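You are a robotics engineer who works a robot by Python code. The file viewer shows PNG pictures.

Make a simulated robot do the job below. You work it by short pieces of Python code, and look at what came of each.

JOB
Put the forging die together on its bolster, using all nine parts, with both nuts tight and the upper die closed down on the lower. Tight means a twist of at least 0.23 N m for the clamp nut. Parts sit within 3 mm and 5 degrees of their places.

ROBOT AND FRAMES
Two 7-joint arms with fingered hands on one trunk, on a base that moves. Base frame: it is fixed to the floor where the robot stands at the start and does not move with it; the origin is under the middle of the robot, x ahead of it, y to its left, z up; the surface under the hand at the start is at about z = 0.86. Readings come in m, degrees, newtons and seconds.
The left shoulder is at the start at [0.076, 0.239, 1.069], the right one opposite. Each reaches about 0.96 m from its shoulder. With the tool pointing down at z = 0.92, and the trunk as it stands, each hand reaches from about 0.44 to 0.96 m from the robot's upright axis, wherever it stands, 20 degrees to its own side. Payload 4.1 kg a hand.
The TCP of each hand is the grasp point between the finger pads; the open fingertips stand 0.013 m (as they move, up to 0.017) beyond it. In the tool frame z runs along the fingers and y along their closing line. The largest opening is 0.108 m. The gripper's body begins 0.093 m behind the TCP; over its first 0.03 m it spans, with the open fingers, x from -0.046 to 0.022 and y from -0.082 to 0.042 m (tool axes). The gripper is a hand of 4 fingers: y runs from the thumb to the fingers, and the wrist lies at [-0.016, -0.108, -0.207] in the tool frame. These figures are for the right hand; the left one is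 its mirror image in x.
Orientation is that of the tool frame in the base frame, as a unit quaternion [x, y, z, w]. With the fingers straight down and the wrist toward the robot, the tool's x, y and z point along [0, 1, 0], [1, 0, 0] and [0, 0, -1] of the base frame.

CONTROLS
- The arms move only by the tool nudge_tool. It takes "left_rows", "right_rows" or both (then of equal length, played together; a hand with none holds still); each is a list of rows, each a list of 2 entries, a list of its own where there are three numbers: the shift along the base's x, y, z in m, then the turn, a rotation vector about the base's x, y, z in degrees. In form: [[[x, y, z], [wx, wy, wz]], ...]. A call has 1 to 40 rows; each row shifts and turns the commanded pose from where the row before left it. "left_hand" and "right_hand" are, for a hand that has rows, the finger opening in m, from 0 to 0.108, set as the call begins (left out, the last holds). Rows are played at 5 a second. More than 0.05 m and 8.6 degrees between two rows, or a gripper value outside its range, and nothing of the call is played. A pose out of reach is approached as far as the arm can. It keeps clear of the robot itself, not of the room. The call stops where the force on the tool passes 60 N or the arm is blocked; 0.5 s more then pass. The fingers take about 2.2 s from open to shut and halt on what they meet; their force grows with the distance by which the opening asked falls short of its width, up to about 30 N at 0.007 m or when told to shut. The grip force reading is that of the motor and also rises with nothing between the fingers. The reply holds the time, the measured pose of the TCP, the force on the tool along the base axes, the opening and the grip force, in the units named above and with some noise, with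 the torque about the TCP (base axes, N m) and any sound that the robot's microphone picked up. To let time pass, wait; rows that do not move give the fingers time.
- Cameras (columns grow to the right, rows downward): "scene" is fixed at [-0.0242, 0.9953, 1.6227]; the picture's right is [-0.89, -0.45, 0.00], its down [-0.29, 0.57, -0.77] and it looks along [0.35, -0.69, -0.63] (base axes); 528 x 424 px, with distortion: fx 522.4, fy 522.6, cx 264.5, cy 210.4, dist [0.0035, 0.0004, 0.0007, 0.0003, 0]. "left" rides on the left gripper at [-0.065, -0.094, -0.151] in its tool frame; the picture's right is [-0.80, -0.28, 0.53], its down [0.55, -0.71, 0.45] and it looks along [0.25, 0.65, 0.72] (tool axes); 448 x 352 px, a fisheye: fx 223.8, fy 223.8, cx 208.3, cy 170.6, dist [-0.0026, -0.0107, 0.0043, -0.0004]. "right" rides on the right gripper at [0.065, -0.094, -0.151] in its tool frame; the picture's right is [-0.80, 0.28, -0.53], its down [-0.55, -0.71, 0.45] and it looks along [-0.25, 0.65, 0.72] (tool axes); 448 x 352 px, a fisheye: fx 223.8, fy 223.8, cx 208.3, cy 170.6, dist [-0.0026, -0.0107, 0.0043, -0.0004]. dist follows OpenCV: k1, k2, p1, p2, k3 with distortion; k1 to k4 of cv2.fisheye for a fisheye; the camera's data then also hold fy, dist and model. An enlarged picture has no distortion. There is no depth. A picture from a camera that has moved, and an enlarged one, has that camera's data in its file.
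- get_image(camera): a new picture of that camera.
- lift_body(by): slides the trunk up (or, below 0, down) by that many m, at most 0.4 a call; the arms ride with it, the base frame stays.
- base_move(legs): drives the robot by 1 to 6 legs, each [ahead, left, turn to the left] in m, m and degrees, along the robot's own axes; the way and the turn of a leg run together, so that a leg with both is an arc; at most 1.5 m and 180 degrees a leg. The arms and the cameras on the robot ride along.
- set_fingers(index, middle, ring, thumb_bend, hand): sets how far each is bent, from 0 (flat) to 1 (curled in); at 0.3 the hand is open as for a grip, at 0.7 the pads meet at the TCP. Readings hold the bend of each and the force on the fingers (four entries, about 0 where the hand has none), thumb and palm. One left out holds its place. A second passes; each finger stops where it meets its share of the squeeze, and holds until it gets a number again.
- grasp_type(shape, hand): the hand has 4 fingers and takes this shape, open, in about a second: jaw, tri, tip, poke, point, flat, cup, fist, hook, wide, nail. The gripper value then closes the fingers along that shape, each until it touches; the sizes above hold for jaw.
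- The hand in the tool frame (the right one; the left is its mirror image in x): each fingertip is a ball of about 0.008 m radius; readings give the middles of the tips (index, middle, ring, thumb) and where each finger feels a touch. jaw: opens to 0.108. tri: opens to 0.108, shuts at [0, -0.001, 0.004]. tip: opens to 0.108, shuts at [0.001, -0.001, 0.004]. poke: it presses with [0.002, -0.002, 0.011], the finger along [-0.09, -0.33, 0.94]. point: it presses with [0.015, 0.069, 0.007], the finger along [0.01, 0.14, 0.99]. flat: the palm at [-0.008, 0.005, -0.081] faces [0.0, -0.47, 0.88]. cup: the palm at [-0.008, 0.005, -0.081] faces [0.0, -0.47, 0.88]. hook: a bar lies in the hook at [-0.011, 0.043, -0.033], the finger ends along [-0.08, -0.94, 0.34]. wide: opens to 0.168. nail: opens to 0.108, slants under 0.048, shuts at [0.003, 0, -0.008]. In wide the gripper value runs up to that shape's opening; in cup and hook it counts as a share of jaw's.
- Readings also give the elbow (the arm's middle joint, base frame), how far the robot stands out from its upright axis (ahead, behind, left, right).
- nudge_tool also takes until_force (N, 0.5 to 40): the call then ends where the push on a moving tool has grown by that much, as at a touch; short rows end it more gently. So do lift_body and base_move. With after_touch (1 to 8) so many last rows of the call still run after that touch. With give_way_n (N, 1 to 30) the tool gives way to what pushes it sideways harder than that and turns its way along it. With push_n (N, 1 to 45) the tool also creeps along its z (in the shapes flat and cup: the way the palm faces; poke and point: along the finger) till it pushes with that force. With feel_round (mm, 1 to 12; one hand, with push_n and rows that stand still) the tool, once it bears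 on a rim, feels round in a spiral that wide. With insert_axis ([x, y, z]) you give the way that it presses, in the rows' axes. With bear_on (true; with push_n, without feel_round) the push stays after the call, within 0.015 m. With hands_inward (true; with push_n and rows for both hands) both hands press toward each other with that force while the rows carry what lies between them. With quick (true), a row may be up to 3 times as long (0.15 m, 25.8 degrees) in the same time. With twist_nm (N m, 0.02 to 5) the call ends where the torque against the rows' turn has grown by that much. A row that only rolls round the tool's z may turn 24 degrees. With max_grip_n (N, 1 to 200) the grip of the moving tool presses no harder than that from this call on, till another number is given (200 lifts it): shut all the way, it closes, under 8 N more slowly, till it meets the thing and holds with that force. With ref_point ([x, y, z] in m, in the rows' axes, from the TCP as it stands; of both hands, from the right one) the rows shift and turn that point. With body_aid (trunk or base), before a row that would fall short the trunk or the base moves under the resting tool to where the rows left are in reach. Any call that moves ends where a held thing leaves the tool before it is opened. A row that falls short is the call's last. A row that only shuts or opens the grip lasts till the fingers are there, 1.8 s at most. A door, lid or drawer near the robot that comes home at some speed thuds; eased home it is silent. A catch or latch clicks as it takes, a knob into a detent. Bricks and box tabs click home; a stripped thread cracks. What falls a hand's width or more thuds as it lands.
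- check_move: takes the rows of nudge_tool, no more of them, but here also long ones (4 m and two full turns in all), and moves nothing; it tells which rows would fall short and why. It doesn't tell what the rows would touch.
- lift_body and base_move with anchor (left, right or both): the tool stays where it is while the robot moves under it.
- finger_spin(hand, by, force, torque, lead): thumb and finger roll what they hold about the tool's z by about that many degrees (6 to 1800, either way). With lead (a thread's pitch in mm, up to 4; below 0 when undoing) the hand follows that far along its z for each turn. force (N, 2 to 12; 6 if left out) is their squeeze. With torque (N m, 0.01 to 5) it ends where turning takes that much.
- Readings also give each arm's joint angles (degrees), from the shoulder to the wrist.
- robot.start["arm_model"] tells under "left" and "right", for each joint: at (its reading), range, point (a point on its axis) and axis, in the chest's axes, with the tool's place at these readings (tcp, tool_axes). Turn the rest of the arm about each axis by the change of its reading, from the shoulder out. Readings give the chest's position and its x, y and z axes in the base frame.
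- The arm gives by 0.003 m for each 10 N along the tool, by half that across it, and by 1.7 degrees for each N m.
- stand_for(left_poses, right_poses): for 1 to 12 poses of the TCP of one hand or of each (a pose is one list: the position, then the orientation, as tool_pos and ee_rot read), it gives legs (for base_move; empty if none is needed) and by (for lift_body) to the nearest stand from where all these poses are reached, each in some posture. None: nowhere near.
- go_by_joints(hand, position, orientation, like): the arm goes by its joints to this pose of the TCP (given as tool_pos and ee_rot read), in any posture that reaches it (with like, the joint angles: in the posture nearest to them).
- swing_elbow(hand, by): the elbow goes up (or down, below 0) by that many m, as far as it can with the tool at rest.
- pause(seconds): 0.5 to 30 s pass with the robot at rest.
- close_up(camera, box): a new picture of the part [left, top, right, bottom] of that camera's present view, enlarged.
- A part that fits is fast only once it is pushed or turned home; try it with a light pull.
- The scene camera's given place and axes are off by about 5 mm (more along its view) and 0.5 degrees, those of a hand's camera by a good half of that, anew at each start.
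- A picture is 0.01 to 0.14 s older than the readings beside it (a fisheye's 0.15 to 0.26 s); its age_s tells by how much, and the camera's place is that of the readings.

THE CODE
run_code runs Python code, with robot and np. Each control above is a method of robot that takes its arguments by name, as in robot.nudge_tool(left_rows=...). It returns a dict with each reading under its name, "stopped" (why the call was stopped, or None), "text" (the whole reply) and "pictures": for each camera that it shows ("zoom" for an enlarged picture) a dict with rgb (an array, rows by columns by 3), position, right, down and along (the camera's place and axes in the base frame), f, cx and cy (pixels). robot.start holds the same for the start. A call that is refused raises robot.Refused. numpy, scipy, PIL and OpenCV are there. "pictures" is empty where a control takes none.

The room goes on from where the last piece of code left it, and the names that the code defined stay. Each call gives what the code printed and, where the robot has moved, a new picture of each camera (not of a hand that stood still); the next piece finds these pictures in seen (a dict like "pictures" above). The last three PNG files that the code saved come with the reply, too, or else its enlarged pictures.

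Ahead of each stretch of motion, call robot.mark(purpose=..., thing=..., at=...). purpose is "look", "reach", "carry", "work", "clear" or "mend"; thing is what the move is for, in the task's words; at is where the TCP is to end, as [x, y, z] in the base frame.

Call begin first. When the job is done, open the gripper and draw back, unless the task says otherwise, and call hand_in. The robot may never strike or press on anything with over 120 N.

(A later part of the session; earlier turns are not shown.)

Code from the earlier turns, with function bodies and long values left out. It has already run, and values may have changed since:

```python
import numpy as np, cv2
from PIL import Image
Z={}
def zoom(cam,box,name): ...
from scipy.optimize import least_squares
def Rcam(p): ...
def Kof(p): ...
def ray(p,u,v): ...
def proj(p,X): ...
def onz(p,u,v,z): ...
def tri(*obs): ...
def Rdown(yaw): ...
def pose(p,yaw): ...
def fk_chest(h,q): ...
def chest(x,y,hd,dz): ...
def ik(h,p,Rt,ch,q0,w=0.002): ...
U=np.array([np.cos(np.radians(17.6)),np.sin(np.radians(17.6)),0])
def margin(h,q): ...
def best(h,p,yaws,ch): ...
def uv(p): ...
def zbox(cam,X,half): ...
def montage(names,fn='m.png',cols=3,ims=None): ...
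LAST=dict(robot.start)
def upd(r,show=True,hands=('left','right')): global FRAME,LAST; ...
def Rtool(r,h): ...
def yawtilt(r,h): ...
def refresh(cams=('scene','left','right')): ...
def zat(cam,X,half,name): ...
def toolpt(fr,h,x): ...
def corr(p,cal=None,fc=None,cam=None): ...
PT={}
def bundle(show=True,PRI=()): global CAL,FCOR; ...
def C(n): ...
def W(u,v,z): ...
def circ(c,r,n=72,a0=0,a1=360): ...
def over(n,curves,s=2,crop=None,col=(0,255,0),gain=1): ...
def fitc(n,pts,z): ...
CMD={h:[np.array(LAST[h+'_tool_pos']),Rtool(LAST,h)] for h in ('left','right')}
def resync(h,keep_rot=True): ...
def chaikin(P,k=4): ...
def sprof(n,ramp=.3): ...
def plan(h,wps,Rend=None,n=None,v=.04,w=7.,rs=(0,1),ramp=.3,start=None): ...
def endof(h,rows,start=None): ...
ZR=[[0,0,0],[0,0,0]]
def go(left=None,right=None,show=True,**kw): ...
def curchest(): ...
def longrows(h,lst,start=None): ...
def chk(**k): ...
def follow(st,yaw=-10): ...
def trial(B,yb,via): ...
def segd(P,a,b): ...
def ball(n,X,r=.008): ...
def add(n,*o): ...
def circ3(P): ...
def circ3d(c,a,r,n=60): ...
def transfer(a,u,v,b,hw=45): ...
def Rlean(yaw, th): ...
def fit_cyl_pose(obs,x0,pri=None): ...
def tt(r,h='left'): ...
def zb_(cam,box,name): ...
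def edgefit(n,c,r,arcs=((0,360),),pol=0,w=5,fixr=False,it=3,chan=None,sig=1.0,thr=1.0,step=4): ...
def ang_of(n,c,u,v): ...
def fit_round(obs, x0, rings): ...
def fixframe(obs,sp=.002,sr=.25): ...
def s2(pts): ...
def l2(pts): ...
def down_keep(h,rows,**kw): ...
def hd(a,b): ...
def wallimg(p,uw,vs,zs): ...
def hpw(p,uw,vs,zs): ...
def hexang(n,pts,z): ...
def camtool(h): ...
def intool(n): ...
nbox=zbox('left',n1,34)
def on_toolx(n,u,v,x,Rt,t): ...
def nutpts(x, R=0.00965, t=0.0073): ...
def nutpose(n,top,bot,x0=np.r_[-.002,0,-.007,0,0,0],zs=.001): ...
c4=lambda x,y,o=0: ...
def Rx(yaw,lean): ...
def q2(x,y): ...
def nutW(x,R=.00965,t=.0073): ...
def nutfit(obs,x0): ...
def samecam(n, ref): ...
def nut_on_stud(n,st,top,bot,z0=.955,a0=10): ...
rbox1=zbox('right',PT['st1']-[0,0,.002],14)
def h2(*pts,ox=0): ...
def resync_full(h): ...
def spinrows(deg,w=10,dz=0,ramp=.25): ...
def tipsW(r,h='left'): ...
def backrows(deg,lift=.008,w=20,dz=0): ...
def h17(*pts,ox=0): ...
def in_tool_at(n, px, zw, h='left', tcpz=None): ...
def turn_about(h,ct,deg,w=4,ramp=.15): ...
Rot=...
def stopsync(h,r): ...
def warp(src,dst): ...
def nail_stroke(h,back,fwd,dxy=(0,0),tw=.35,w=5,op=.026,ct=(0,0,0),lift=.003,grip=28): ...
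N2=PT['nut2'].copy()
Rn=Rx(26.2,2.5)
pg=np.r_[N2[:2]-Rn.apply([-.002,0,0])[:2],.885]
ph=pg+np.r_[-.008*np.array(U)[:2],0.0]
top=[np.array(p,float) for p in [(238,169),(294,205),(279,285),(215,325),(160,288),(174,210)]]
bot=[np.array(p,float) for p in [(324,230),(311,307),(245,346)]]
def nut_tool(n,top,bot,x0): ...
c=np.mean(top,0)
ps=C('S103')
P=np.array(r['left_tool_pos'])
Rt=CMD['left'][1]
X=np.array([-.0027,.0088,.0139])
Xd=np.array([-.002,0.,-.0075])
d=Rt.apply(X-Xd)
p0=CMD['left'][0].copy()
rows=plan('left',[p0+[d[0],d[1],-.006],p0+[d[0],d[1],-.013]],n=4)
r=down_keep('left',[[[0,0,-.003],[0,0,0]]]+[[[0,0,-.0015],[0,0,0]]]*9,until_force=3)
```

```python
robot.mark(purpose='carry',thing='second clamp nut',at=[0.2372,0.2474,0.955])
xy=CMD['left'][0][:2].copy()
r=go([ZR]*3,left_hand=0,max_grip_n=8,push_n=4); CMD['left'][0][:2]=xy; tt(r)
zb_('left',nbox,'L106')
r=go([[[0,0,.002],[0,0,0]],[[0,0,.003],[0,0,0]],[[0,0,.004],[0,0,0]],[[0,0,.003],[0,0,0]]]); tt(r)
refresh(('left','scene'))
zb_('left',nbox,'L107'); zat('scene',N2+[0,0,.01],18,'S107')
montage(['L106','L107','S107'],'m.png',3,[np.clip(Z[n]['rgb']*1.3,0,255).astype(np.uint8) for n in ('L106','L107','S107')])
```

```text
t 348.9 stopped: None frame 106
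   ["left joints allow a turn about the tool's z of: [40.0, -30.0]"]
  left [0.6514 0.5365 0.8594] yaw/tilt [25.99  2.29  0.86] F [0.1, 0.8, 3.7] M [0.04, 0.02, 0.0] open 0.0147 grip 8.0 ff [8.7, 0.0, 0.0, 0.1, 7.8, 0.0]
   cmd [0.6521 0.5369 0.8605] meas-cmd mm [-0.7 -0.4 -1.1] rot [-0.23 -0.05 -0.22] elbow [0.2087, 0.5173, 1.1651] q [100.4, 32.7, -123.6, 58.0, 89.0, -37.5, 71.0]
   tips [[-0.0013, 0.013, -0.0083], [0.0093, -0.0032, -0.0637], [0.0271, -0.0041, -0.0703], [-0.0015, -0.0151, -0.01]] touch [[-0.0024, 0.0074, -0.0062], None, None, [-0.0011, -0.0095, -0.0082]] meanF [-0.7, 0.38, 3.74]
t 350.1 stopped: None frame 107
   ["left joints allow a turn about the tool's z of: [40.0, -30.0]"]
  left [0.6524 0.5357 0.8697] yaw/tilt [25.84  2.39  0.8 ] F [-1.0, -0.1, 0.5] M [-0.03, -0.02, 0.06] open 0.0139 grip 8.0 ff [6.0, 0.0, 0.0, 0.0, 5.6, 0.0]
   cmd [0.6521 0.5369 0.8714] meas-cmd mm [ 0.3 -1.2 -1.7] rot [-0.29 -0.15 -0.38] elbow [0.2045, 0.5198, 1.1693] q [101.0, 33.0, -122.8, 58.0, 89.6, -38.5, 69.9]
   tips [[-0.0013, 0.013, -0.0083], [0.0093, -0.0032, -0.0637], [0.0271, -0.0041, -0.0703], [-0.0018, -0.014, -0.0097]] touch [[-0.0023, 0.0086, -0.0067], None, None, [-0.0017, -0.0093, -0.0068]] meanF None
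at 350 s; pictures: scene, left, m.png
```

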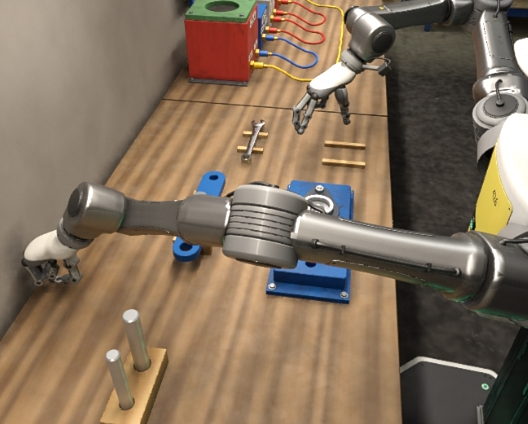

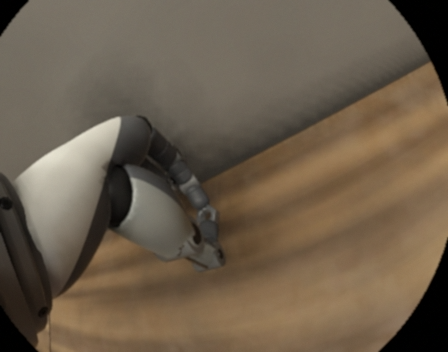

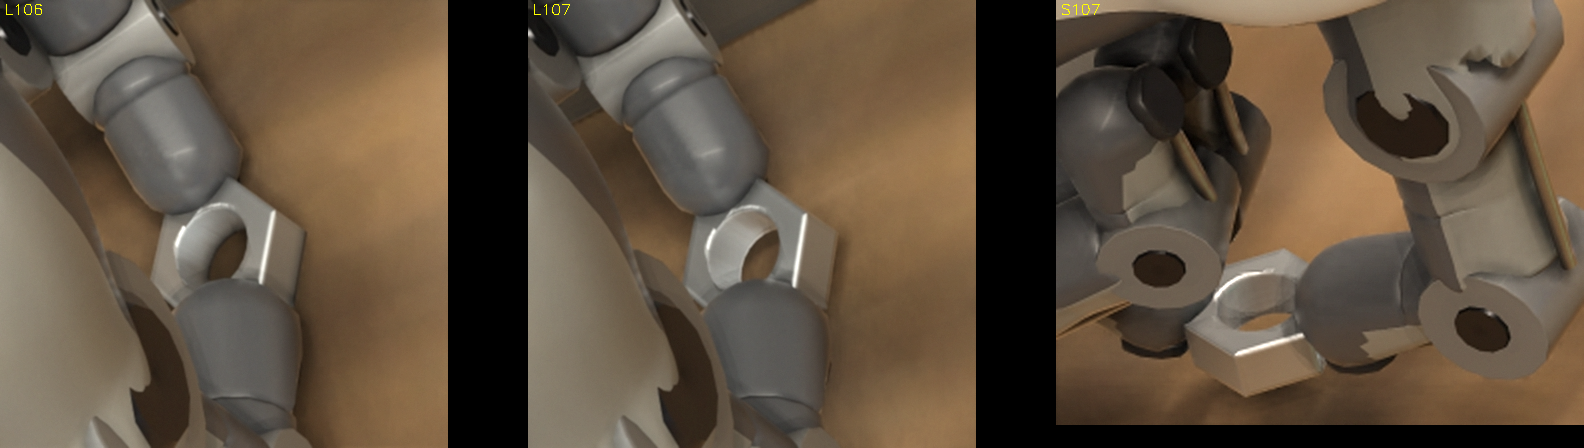

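```python
R2=Rx(-116,2.5); st2=PT['st2']
ph=np.r_[st2[:2]-R2.apply([-.0032,-.0003,0])[:2]+[-.001,.001],.968]; print(ph)
p0=CMD['left'][0].copy()
rows=plan('left',[p0+[-.02,-.008,.04],[.52,.44,.965],[.36,.32,.985],ph+[.02,.01,.015],ph],R2,w=8.5,v=.04,rs=(.03,.92),ramp=.3)+[ZR]
c=chk(left_rows=rows); print(len(rows),c)
if c==['every row is in reach']:
    r=go(rows); tt(r)
    refresh()
    zb_('left',nbox,'L108'); zat('right',st2+[0,0,.003],11,'R108'); zat('scene',st2+[0,0,.005],16,'S108')
    montage(['L108','R108','S108'],'m.png',3,[np.clip(Z[n]['rgb']*1.3,0,255).astype(np.uint8) for n in ('L108','R108','S108')])
```

```text
[0.239  0.2468 0.968 ]
32 ['every row is in reach']
t 357.8 stopped: None frame 108
   ["left joints allow a turn about the tool's z of: [160.0, -50.0]"]
  left [0.2392 0.2457 0.9663] yaw/tilt [-115.64   -1.73   -2.43] F [0.0, 0.2, 0.7] M [0.0, 0.01, 0.02] open 0.0115 grip 8.2 ff [5.8, 0.0, 0.0, 0.1, 6.0, 0.0]
   cmd [0.239  0.2468 0.968 ] meas-cmd mm [ 0.2 -1.1 -1.7] rot [-0.17  0.65  0.33] elbow [0.1214, 0.6293, 1.2114] q [98.6, 55.5, -74.8, 120.4, 138.9, -59.9, -52.6]
   tips [[-0.0023, 0.0131, -0.0085], [0.0093, -0.0032, -0.0637], [0.0271, -0.0041, -0.0703], [-0.0014, -0.0139, -0.0081]] touch [[-0.0009, 0.0077, -0.0042], None, None, [0.0026, -0.0093, -0.0017]] meanF None
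at 358 s; pictures: scene, left, m.png
```

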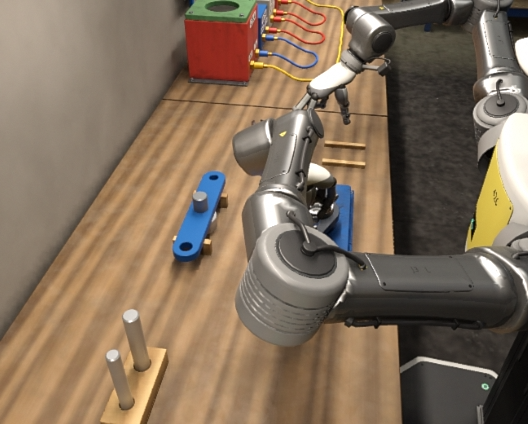

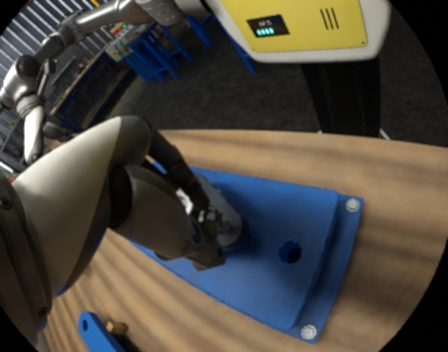

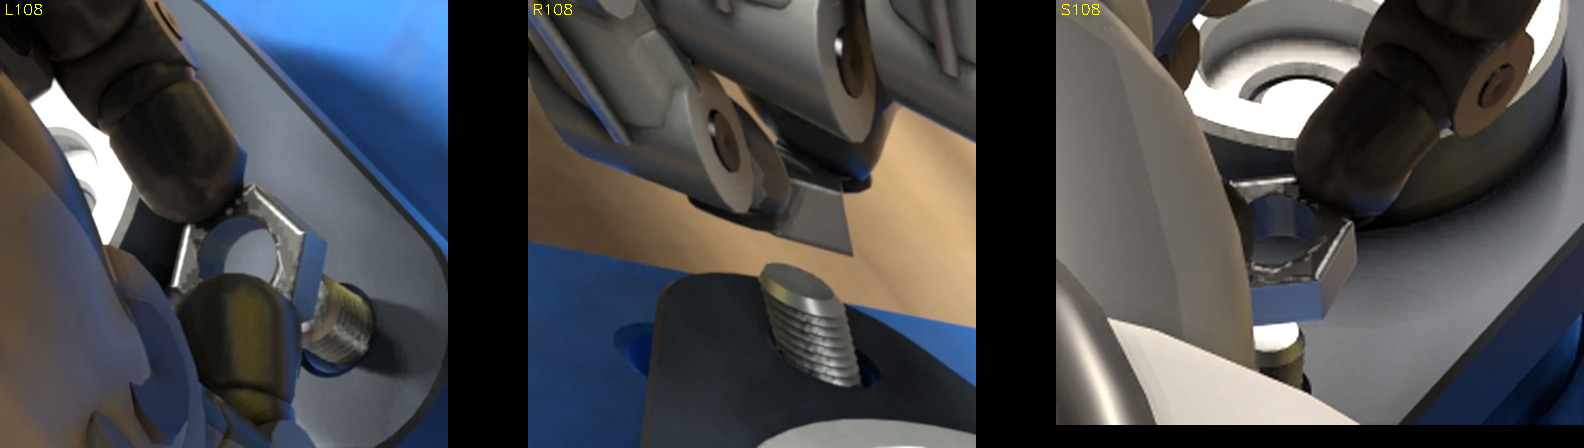

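```python
zb_('left',[195,200,241,246],'L108b'); zat('scene',st2+[0,0,.004],10,'S108b')
Image.fromarray(over('L108b',[],gain=1.8)).save('a.png')
montage(['R108','S108b'],'b.png',2,[over('R108',[],gain=1.6),over('S108b',[],gain=1.4)])
print([ (n,C(n)['position'].round(3)) for n in ('L108b','R108','S108b')])
```

```text
[('L108b', array([0.223, 0.358, 1.111])), ('R108', array([ 0.236, -0.082,  1.132])), ('S108b', array([-0.023,  0.986,  1.625]))]
at 358 s; pictures: a.png
```

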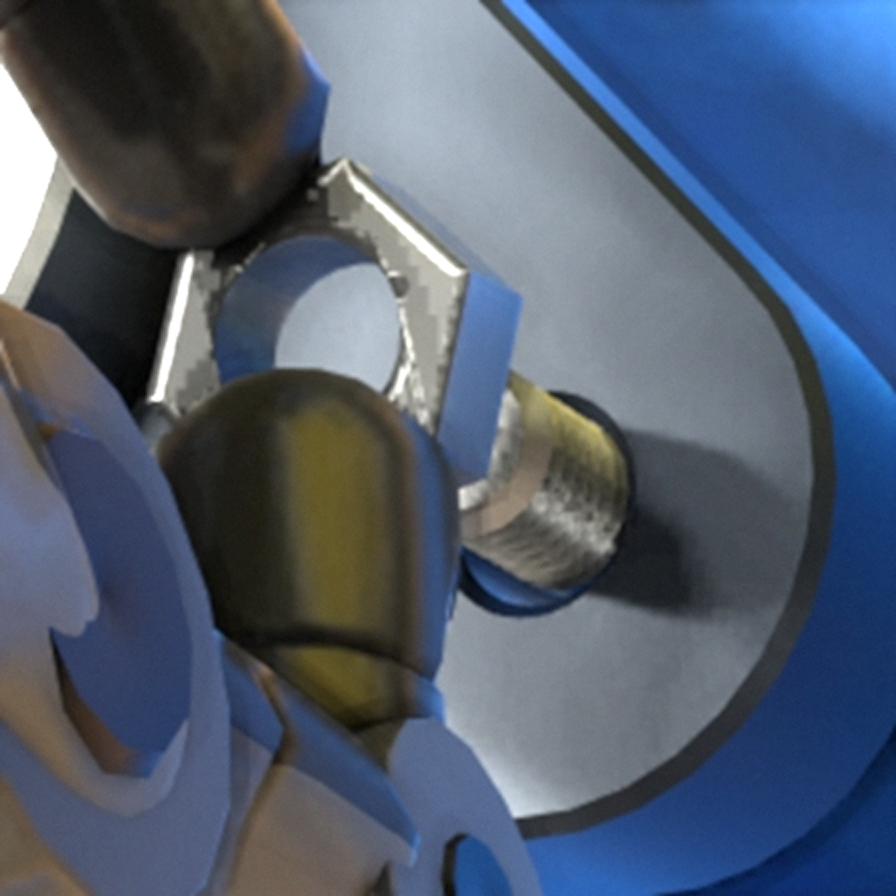

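```python
Image.fromarray(over('R108',[],gain=1.6)).save('b.png'); Image.fromarray(over('S108b',[],gain=1.4)).save('c.png')
```

```text
at 358 s; pictures: b.png, c.png
```

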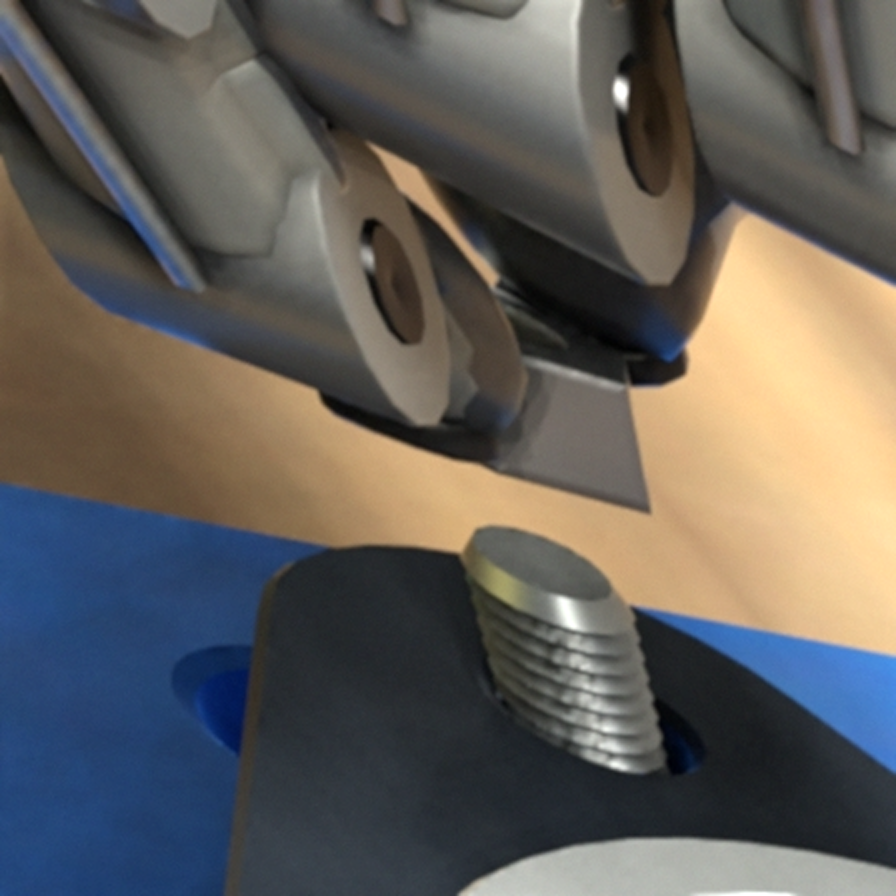

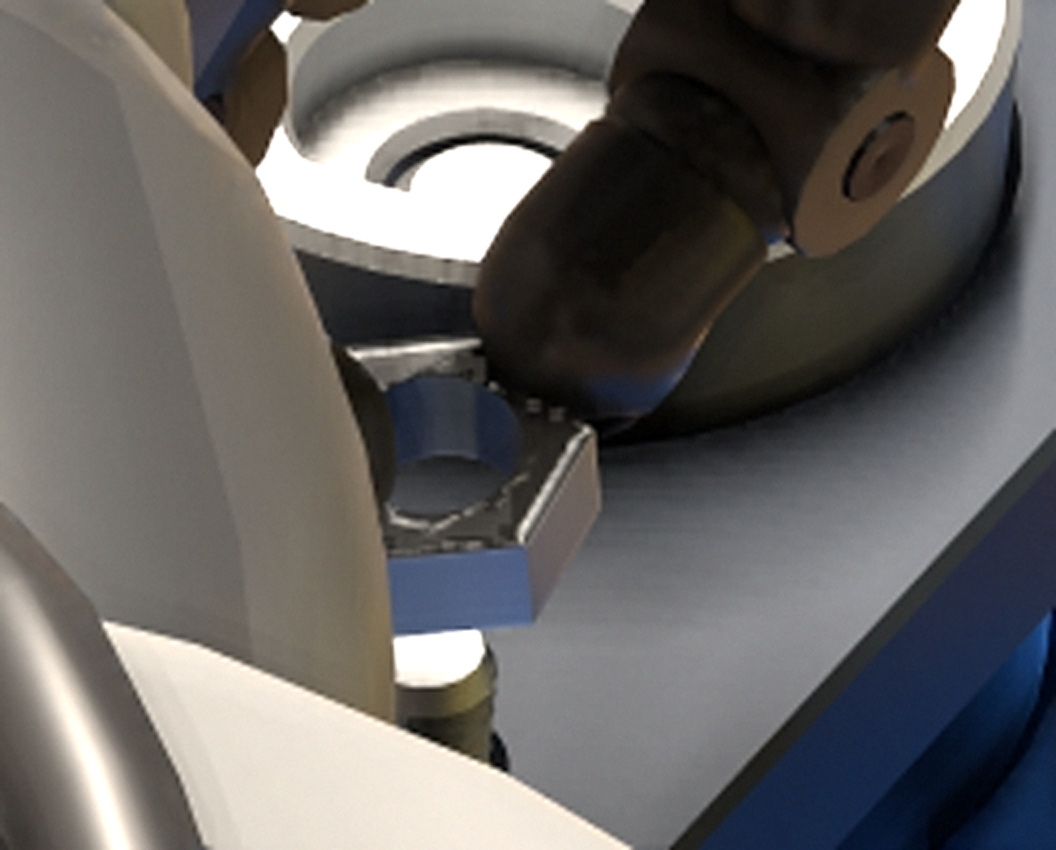

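```python
def nutfit2(obs,x0,offs,free=()):
    Cs={n:C(n) for n,_,_ in obs}
    def f(x):
        T,B=nutW(x[:6]); res=[]
        for n,top,bot in obs:
            o=offs[n]+(x[6+2*free.index(n):8+2*free.index(n)] if n in free else 0)
            for V_,pts in ((T,top),(B,bot)):
                q=proj(Cs[n],V_)+o
                for pt in pts: e=q-pt; res.append(e[np.linalg.norm(e,axis=1).argmin()])
        return np.r_[np.concatenate(res),x[6:]/6]
    s=least_squares(f,np.r_[x0,np.zeros(2*len(free))],x_scale=[.001]*3+[.05]*3+[3]*(2*len(free)),loss='soft_l1',f_scale=2); return s.x,s.fun.round(1)
# stud top centre in the scene camera from an unobstructed picture
o,d=ray(C('S98b'),224,227); Xs=o+d*np.linalg.norm(st2-o)
offs={'S108b':proj(C('S108b'),Xs)-proj(C('S108b'),st2),'R108':h2((543,562))[0]-proj(C('R108'),st2),'L108b':np.zeros(2)}
print(offs,proj(C('S108b'),Xs)*2)
obs=[('L108b',h2((345,160),(468,272),(150,405),(185,252)),h2((522,297))),('S108b',h2((350,348),(597,430),(527,546)),h2((600,505),(533,623))),('R108',h2((627,390)),h2((650,512)))]
x,res=nutfit2(obs,[st2[0],st2[1],.968,0,0,np.radians(34)],offs,free=('L108b',))
print(x[:3],np.degrees(x[3:6]),x[6:],res)
T,B=nutW(x[:6]); print('top c',T.mean(0),'bot c',B.mean(0),'rel stud mm',(B.mean(0)-st2)*1000,'axis',(T.mean(0)-B.mean(0))/np.linalg.norm(T.mean(0)-B.mean(0)),'lowest',B[:,2].min())
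def over_o(n,curves,o,gain=1.5):
    p=C(n); im=cv2.resize(np.clip(Z[n]['rgb']*gain,0,255).astype(np.uint8),None,fx=2,fy=2,interpolation=cv2.INTER_CUBIC)
    for cv in curves:
        for a in (np.atleast_2d(proj(p,cv))+o+.5)*2-.5: cv2.circle(im,(int(a[0]*16),int(a[1]*16)),36,(0,255,0),-1,cv2.LINE_AA,4)
    return im
th=np.linspace(0,2*np.pi,20,endpoint=False); cir=lambda c,r:np.c_[c[0]+r*np.cos(th),c[1]+r*np.sin(th),c[2]+0*th]
montage(['L108b','R108'],'m.png',2,[over_o('L108b',[T,B,cir(st2,.0038)],x[6:]),over_o('R108',[T,B,cir(st2,.0038)],offs['R108'])])
```

```text
{'S108b': array([ 0.1434, -0.5382]), 'R108': array([6.8719, 7.6837]), 'L108b': array([0., 0.])} [417.  643.2]
[0.2372 0.2464 0.9693] [-13.488    2.4829  27.3611] [-15.0479  -4.4535] [ -0.7   0.9   0.6   0.3   0.5   0.8   1.8 -11.4  -2.1   0.2  -0.2   2.1  -0.5   0.9   1.5   0.1   1.6   0.1   2.3  -1.8   6.9  -0.2   5.8  -3.6  -2.5  -0.7]
top c [0.2372 0.2464 0.9693] bot c [0.2369 0.2447 0.9622] rel stud mm [-0.3378 -2.6909  7.9963] axis [0.0429 0.2332 0.9715] lowest 0.9599373563828418
at 358 s; pictures: m.png
```

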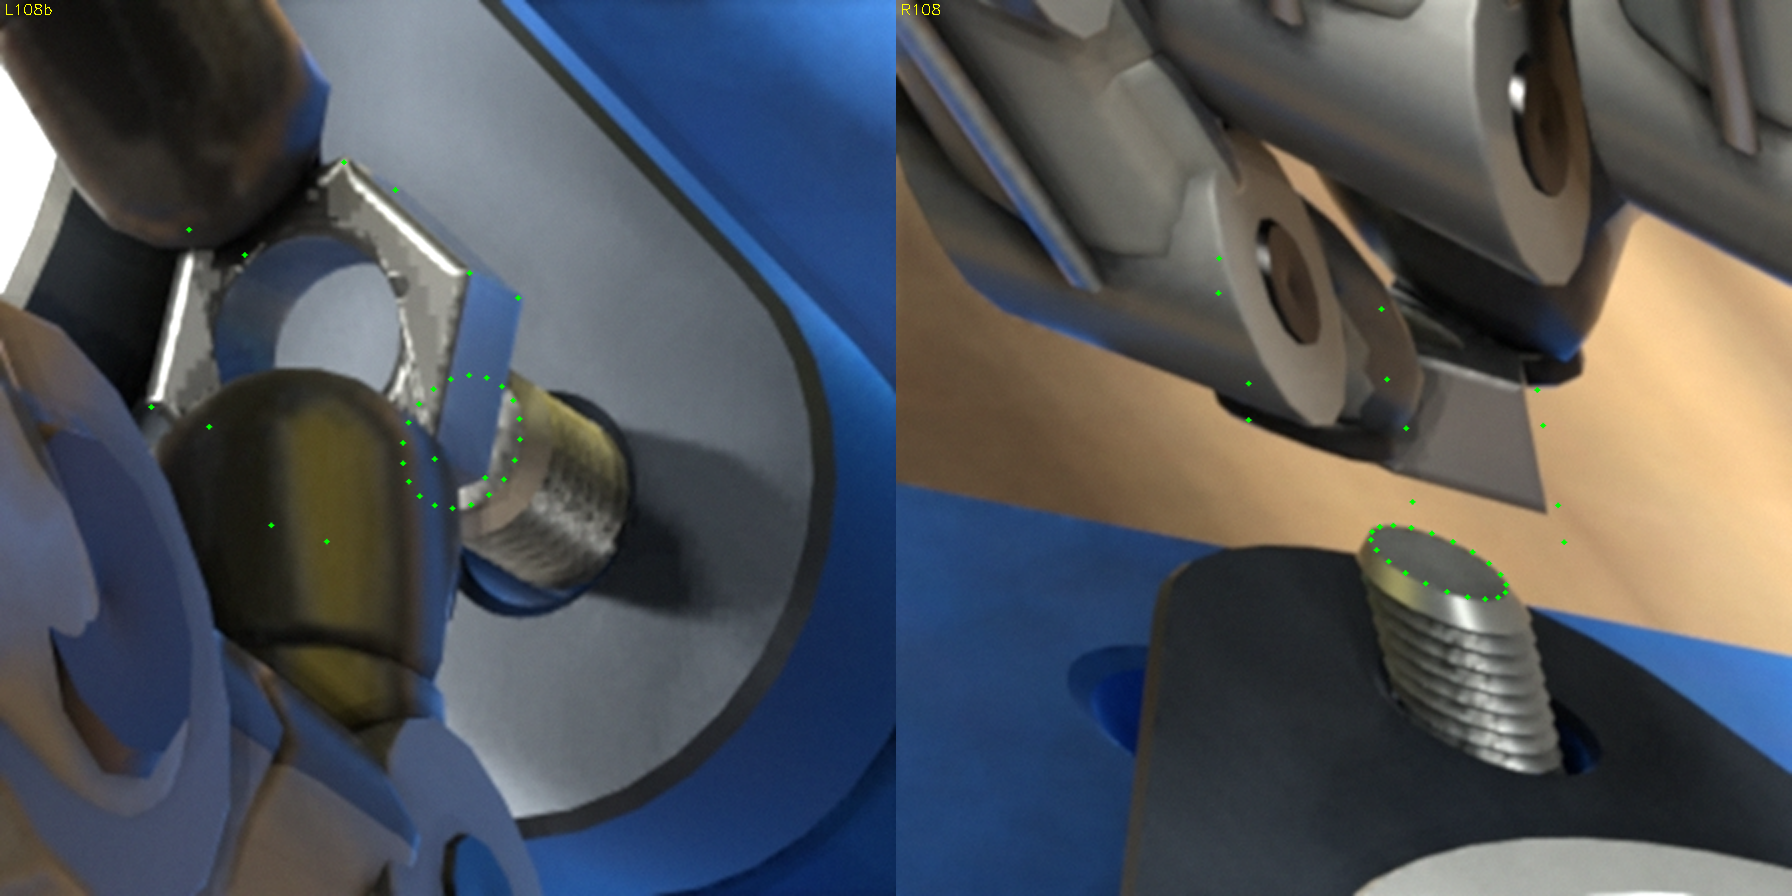

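```python
obs=[('L108b',h2((345,160),(468,272),(150,405),(487-55,455))[:3],h2((522,297),(487,478))),('S108b',h2((350,348),(597,430),(527,546)),h2((600,505),(533,623))),('R108',h2((627,390),(627,357)),h2((650,512)))]
x,res=nutfit2(obs,np.r_[x[:3]+[0,.002,.002],x[3:6]],offs,free=('L108b',))
print(x[:3],np.degrees(x[3:6]),x[6:],res)
T,B=nutW(x[:6]); ax=(T.mean(0)-B.mean(0)); print('top c',T.mean(0),'bot c',B.mean(0),'rel stud mm',(B.mean(0)-st2)*1000,'axis',ax/np.linalg.norm(ax),'lowest',B[:,2].min(),np.linalg.norm(ax))
Rt=Rtool(LAST,'left'); print('axis in tool',Rt.inv().apply(ax/np.linalg.norm(ax)),'bot in tool',Rt.inv().apply(B.mean(0)-LAST['left_tool_pos']))
montage(['L108b','R108'],'m.png',2,[over_o('L108b',[T,B,cir(st2,.0038)],x[6:]),over_o('R108',[T,B,cir(st2,.0038)],offs['R108'])])
```

```text
[0.2368 0.2479 0.9707] [-13.0603   2.834   26.5873] [-18.764   -4.6899] [ 0.4 -0.6  1.5  0.3 -0.4 -0.4 -0.5  0.3 -0.5  0.6  0.   1.3 -0.8  0.7  0.2 -0.5  1.5  0.5  1.1 -1.9  1.7  0.7 -0.  -0.3  0.6 -1.5 -3.1 -0.8]
top c [0.2368 0.2479 0.9707] bot c [0.2364 0.2462 0.9636] rel stud mm [-0.8087 -1.2112  9.3465] axis [0.049  0.2259 0.9729] lowest 0.961350261 0.007299999999999859
axis in tool [-0.0623 -0.1747 -0.9826] bot in tool [-0.0027  0.0006  0.0028]
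at 358 s; pictures: m.png
```

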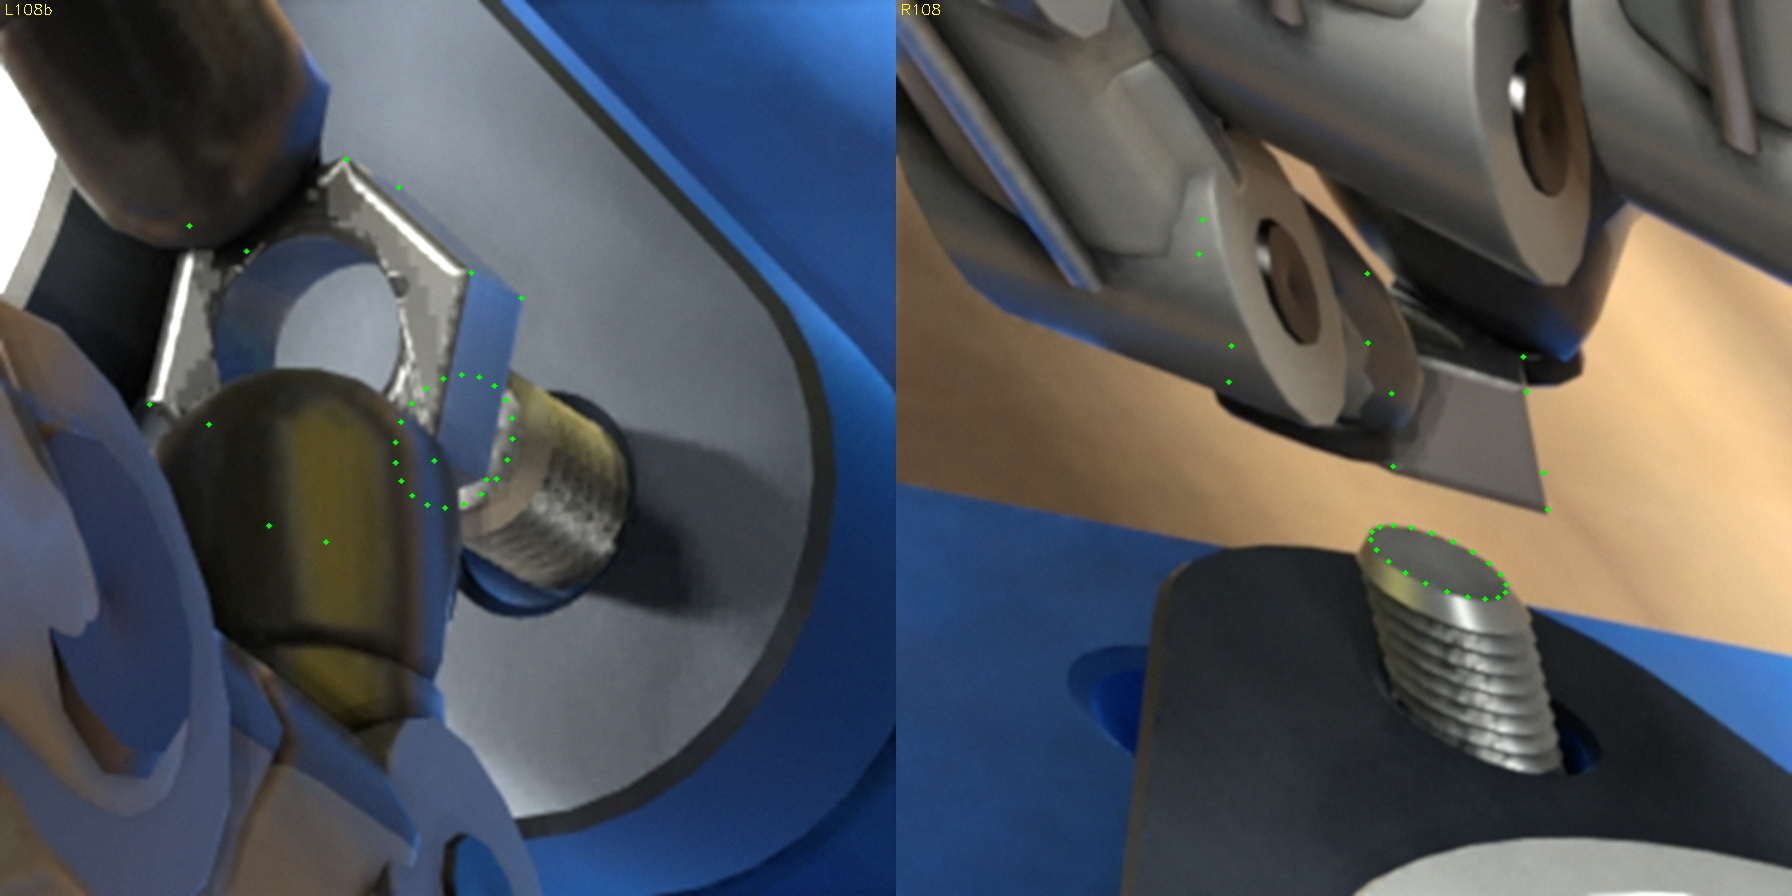

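```python
axu=ax/np.linalg.norm(ax); rv=np.cross(axu,[0,0,1]); rv=rv/np.linalg.norm(rv)*np.radians(11)
dR=Rot.from_rotvec(rv); pm=np.array(LAST['left_tool_pos'])
bt=np.array([-.0027,.0,.0028]); vec=Rt.apply(bt)           # TCP -> nut bottom centre
shift=(st2+[0,0,.0028]-B.mean(0))+(vec-dR.apply(vec)); print(shift)
p0,R0=CMD['left']
rows=plan('left',[p0+shift],dR*R0,n=4)+[ZR]
c=chk(left_rows=rows); print(c)
if c==['every row is in reach']:
    r=go(rows); tt(r)
    refresh()
    zb_('left',[195,200,241,246],'L109'); zat('right',st2+[0,0,.003],11,'R109'); zat('scene',st2+[0,0,.004],10,'S109')
    Image.fromarray(over('L109',[],gain=1.8)).save('a.png'); Image.fromarray(over('R109',[],gain=1.6)).save('b.png'); Image.fromarray(over('S109',[],gain=1.4)).save('c.png')
```

```text
[ 0.0007  0.0007 -0.0067]
['every row is in reach']
t 359.3 stopped: None frame 109
   ["left joints allow a turn about the tool's z of: [160.0, -60.0]"]
  left [0.2414 0.247  0.9604] yaw/tilt [-116.06    0.8     8.61] F [0.3, 0.3, -0.6] M [-0.01, -0.01, 0.0] open 0.0114 grip 8.1 ff [5.7, 0.0, 0.0, 0.0, 5.8, 0.0]
   cmd [0.2397 0.2475 0.9613] meas-cmd mm [ 1.7 -0.5 -0.9] rot [0.14 0.41 0.13] elbow [0.1332, 0.6011, 1.2389] q [105.2, 52.0, -79.7, 121.4, 133.4, -62.3, -45.4]
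   tips [[-0.0023, 0.0131, -0.0085], [0.0093, -0.0032, -0.0637], [0.0271, -0.0041, -0.0703], [-0.0014, -0.0139, -0.0081]] touch [[-0.0016, 0.0078, -0.0041], None, None, [0.0023, -0.0095, -0.0006]] meanF None
at 359 s; pictures: scene, left, a.png, b.png, c.png
```

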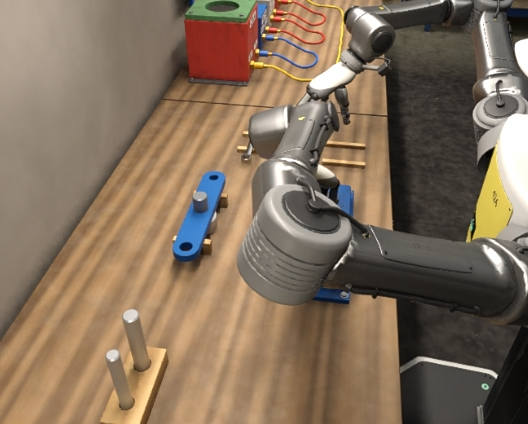

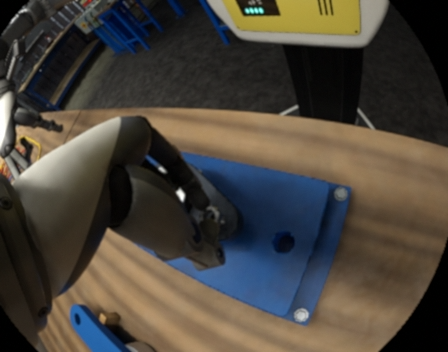

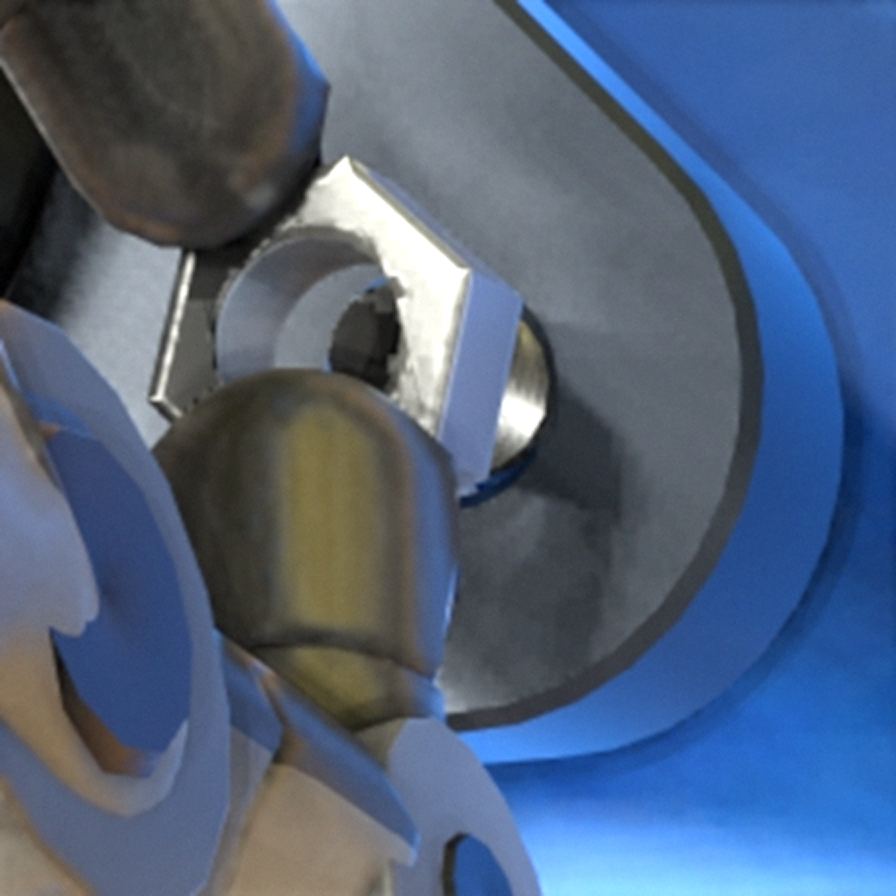

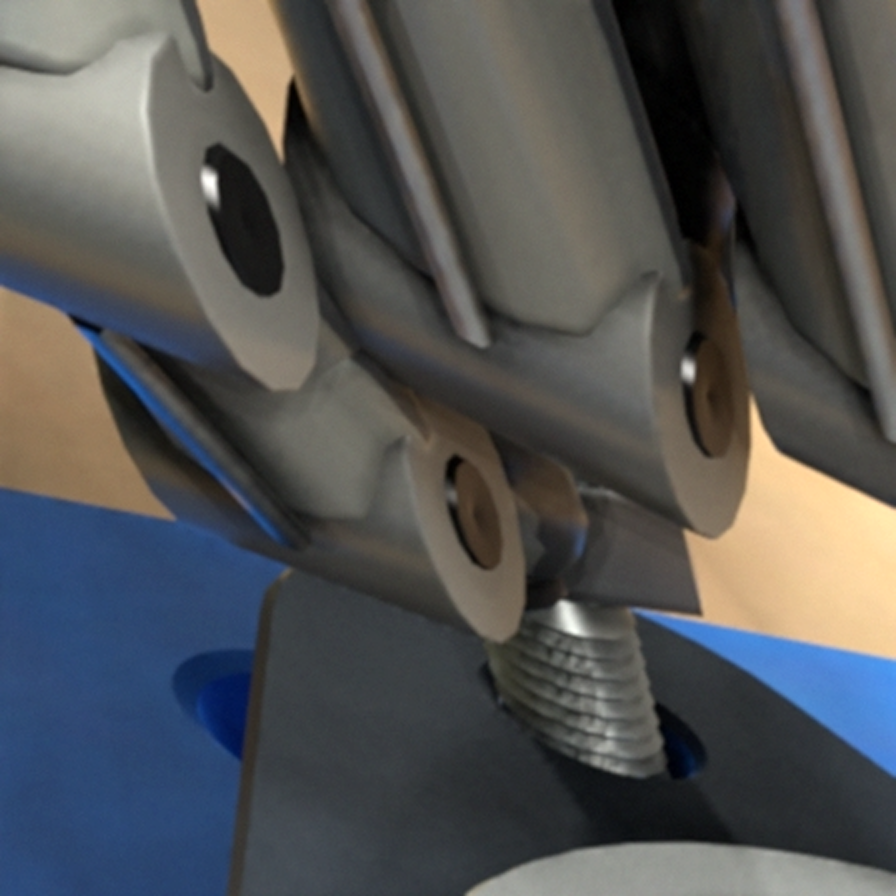

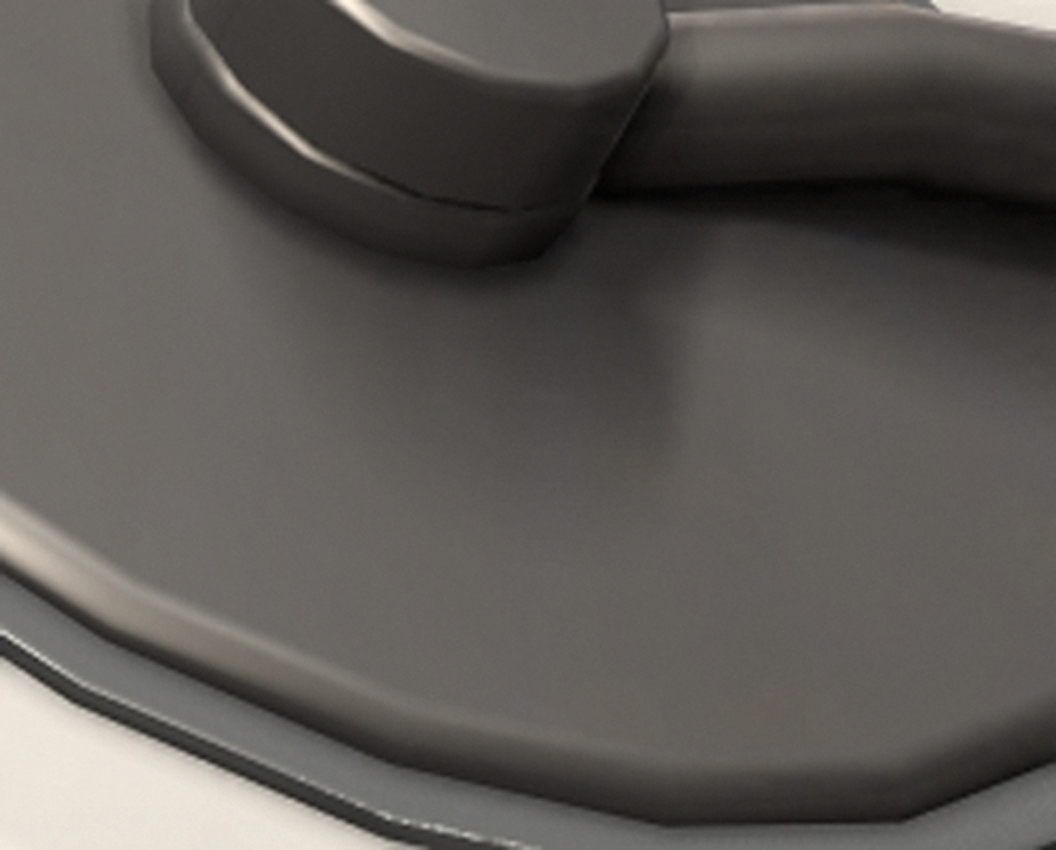

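```python
th2=np.linspace(0,2*np.pi,360); cir2=lambda c,r:np.c_[c[0]+r*np.cos(th2),c[1]+r*np.sin(th2),c[2]+0*th2]
p=C('L109'); E=h2((329,365),(332,338),(343,314),(360,294))
def f(o):
    q=proj(p,cir2(st2,.0039))+o; res=[np.linalg.norm(q-e,axis=1).min() for e in E]
    qb=proj(p,cir2(st2-[0,0,.0122],.005))+o; res+=[np.linalg.norm(qb-e,axis=1).min() for e in h2((549,390),(538,432),(515,458))]
    return res
o0=h2((395,358))[0]-proj(p,st2); s=least_squares(f,o0); print(s.x,s.fun.round(1)); oL=s.x
offs={'L109':oL,'R109':h2((543,565))[0]-proj(C('R109'),st2)}
obs=[('L109',h2((347,155),(470,268),(150,400)),h2((523,295),(489,478))),('R109',h2((685,530)),h2((703,615)))]
x2,res=nutfit2(obs,np.r_[st2[0]+.001,st2[1],.9643,np.radians([-2,1,27])],offs)
T,B=nutW(x2[:6]); ax=(T.mean(0)-B.mean(0)); print(res); print('rel stud mm',(B.mean(0)-st2)*1000,'axis',ax/np.linalg.norm(ax),'lowest',B[:,2].min())
montage(['L109','R109'],'m.png',2,[over_o('L109',[T,B,cir(st2,.0038),cir(st2-[0,0,.0122],.005)],oL),over_o('R109',[T,B,cir(st2,.0038),cir(st2-[0,0,.0122],.005)],offs['R109'])])
```

```text
[-2.6477 -8.4397] [1.4 2.  2.1 1.2 2.8 2.  1.8]
[ 0.4  1.9 -1.8 -0.2  3.3  0.4 -0.4  0.7 -1.3 -1.5 -1.6 -3.1 -0.1  5.2]
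rel stud mm [0.9165 0.493  2.1278] axis [ 0.0059 -0.0165  0.9998] lowest 0.9561794667407968
at 359 s; pictures: m.png
```

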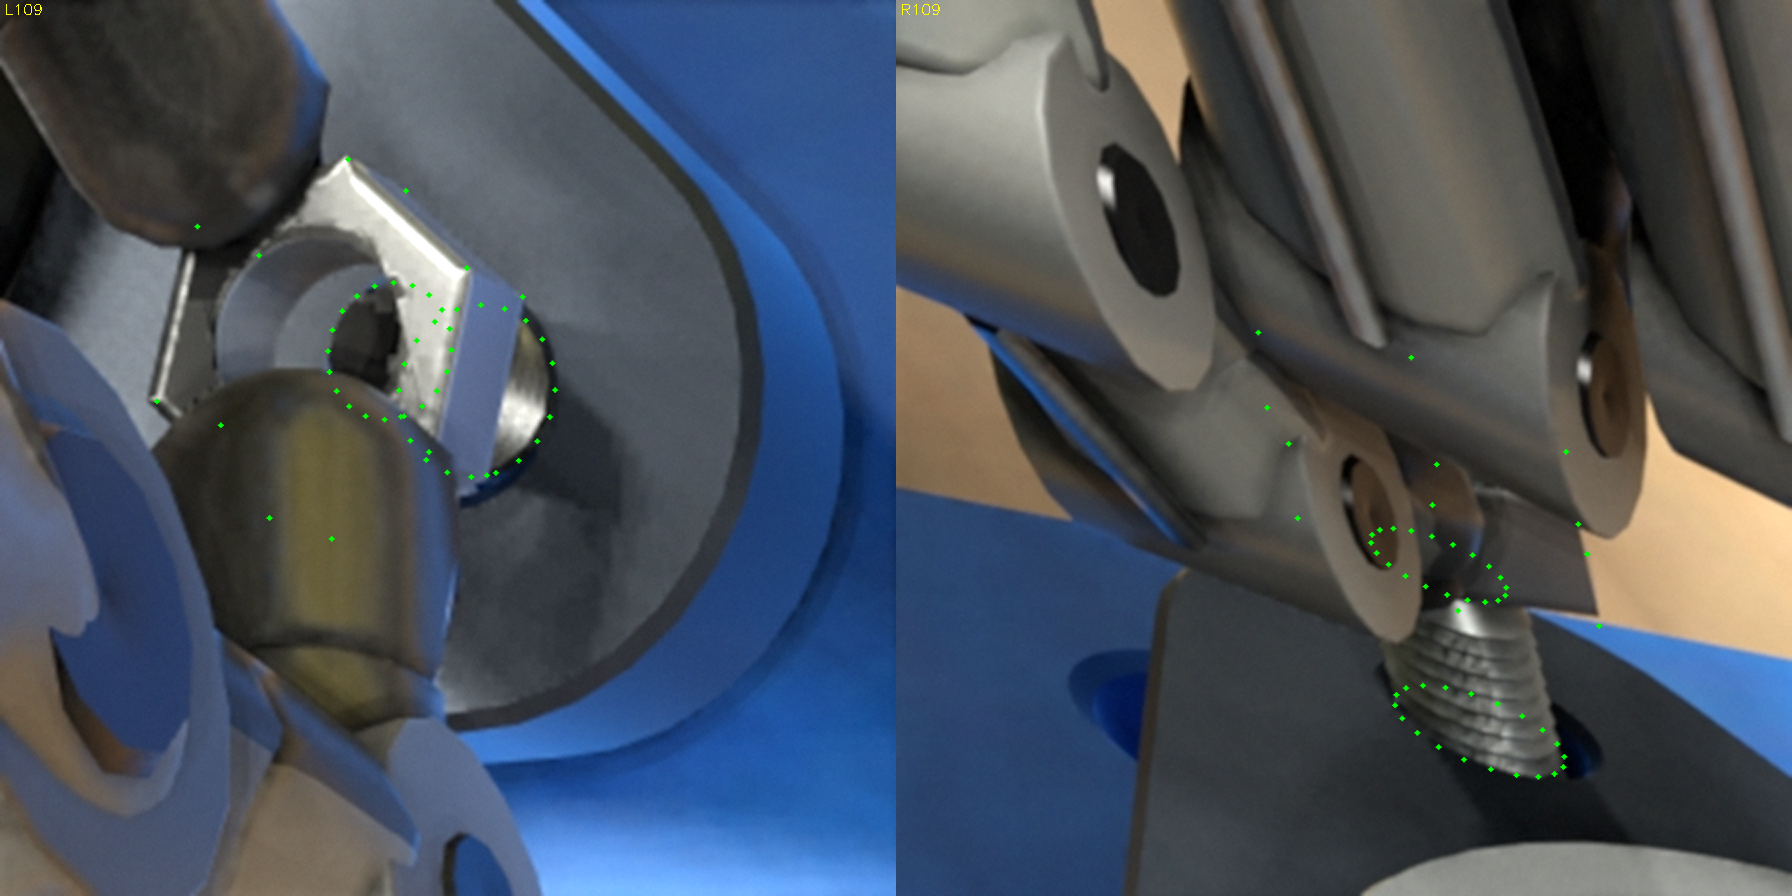

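```python
rows=[[[-.0005,-.0003,-.0005],[0,0,0]],[[-.0004,-.0003,-.0007],[0,0,0]]]+[[[0,0,-.0008],[0,0,0]]]*10
r=down_keep('left',rows,until_force=2)
r=robot.pause(seconds=.5); upd(r,hands=('left',)); tt(r)
refresh()
zb_('left',[195,200,241,246],'L111'); zat('right',st2+[0,0,.003],11,'R111')
montage(['L111','R111'],'m.png',2,[over(n,[],gain=1.7) for n in ('L111','R111')])
```

```text
t 361.9 stopped: stopped in row 10 (left hand): the force on the tool changed by as much as was asked; the commanded pose now lies on the row's line, as far along as the tool got frame 110
   ["left joints allow a turn about the tool's z of: [160.0, -60.0]", "stopped in row 10 (left hand): the force on the tool changed by as much as was asked; the commanded pose now lies on the row's line, as far along as the tool got"]
  left [0.2389 0.2455 0.9537] yaw/tilt [-116.06    0.67    8.52] F [1.4, 1.1, 0.5] M [-0.03, 0.03, -0.02] open 0.0113 grip 7.3 ff [5.7, 0.0, 0.0, 0.0, 6.4, 0.0]
   cmd [0.2388 0.2469 0.9521] meas-cmd mm [ 0.1 -1.4  1.6] rot [0.05 0.55 0.14] elbow [0.1348, 0.5997, 1.2372] q [104.6, 51.7, -80.0, 121.9, 132.6, -61.6, -45.1]
   tips [[-0.003, 0.0117, -0.0082], [0.0093, -0.0032, -0.0637], [0.0271, -0.0041, -0.0703], [-0.0014, -0.0139, -0.0081]] touch [[-0.0004, 0.0077, -0.0018], None, None, [-0.0011, -0.0092, -0.0012]] meanF None
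t 362.4 stopped: None frame 111
  left [0.2386 0.2443 0.9537] yaw/tilt [-116.06    0.67    8.52] F [-2.2, -3.1, -1.0] M [0.01, -0.03, 0.0] open 0.0086 grip 7.8 ff [3.2, 0.0, 0.0, 0.1, 0.1, 0.0]
   tips [[-0.0032, 0.01, -0.0077], [0.0093, -0.0032, -0.0637], [0.0271, -0.0041, -0.0703], [-0.0025, -0.0069, -0.012]] touch [[-0.0005, 0.006, -0.0012], None, None, None] meanF [0.42, -1.02, 0.03]
at 362 s; pictures: scene, left, m.png
```

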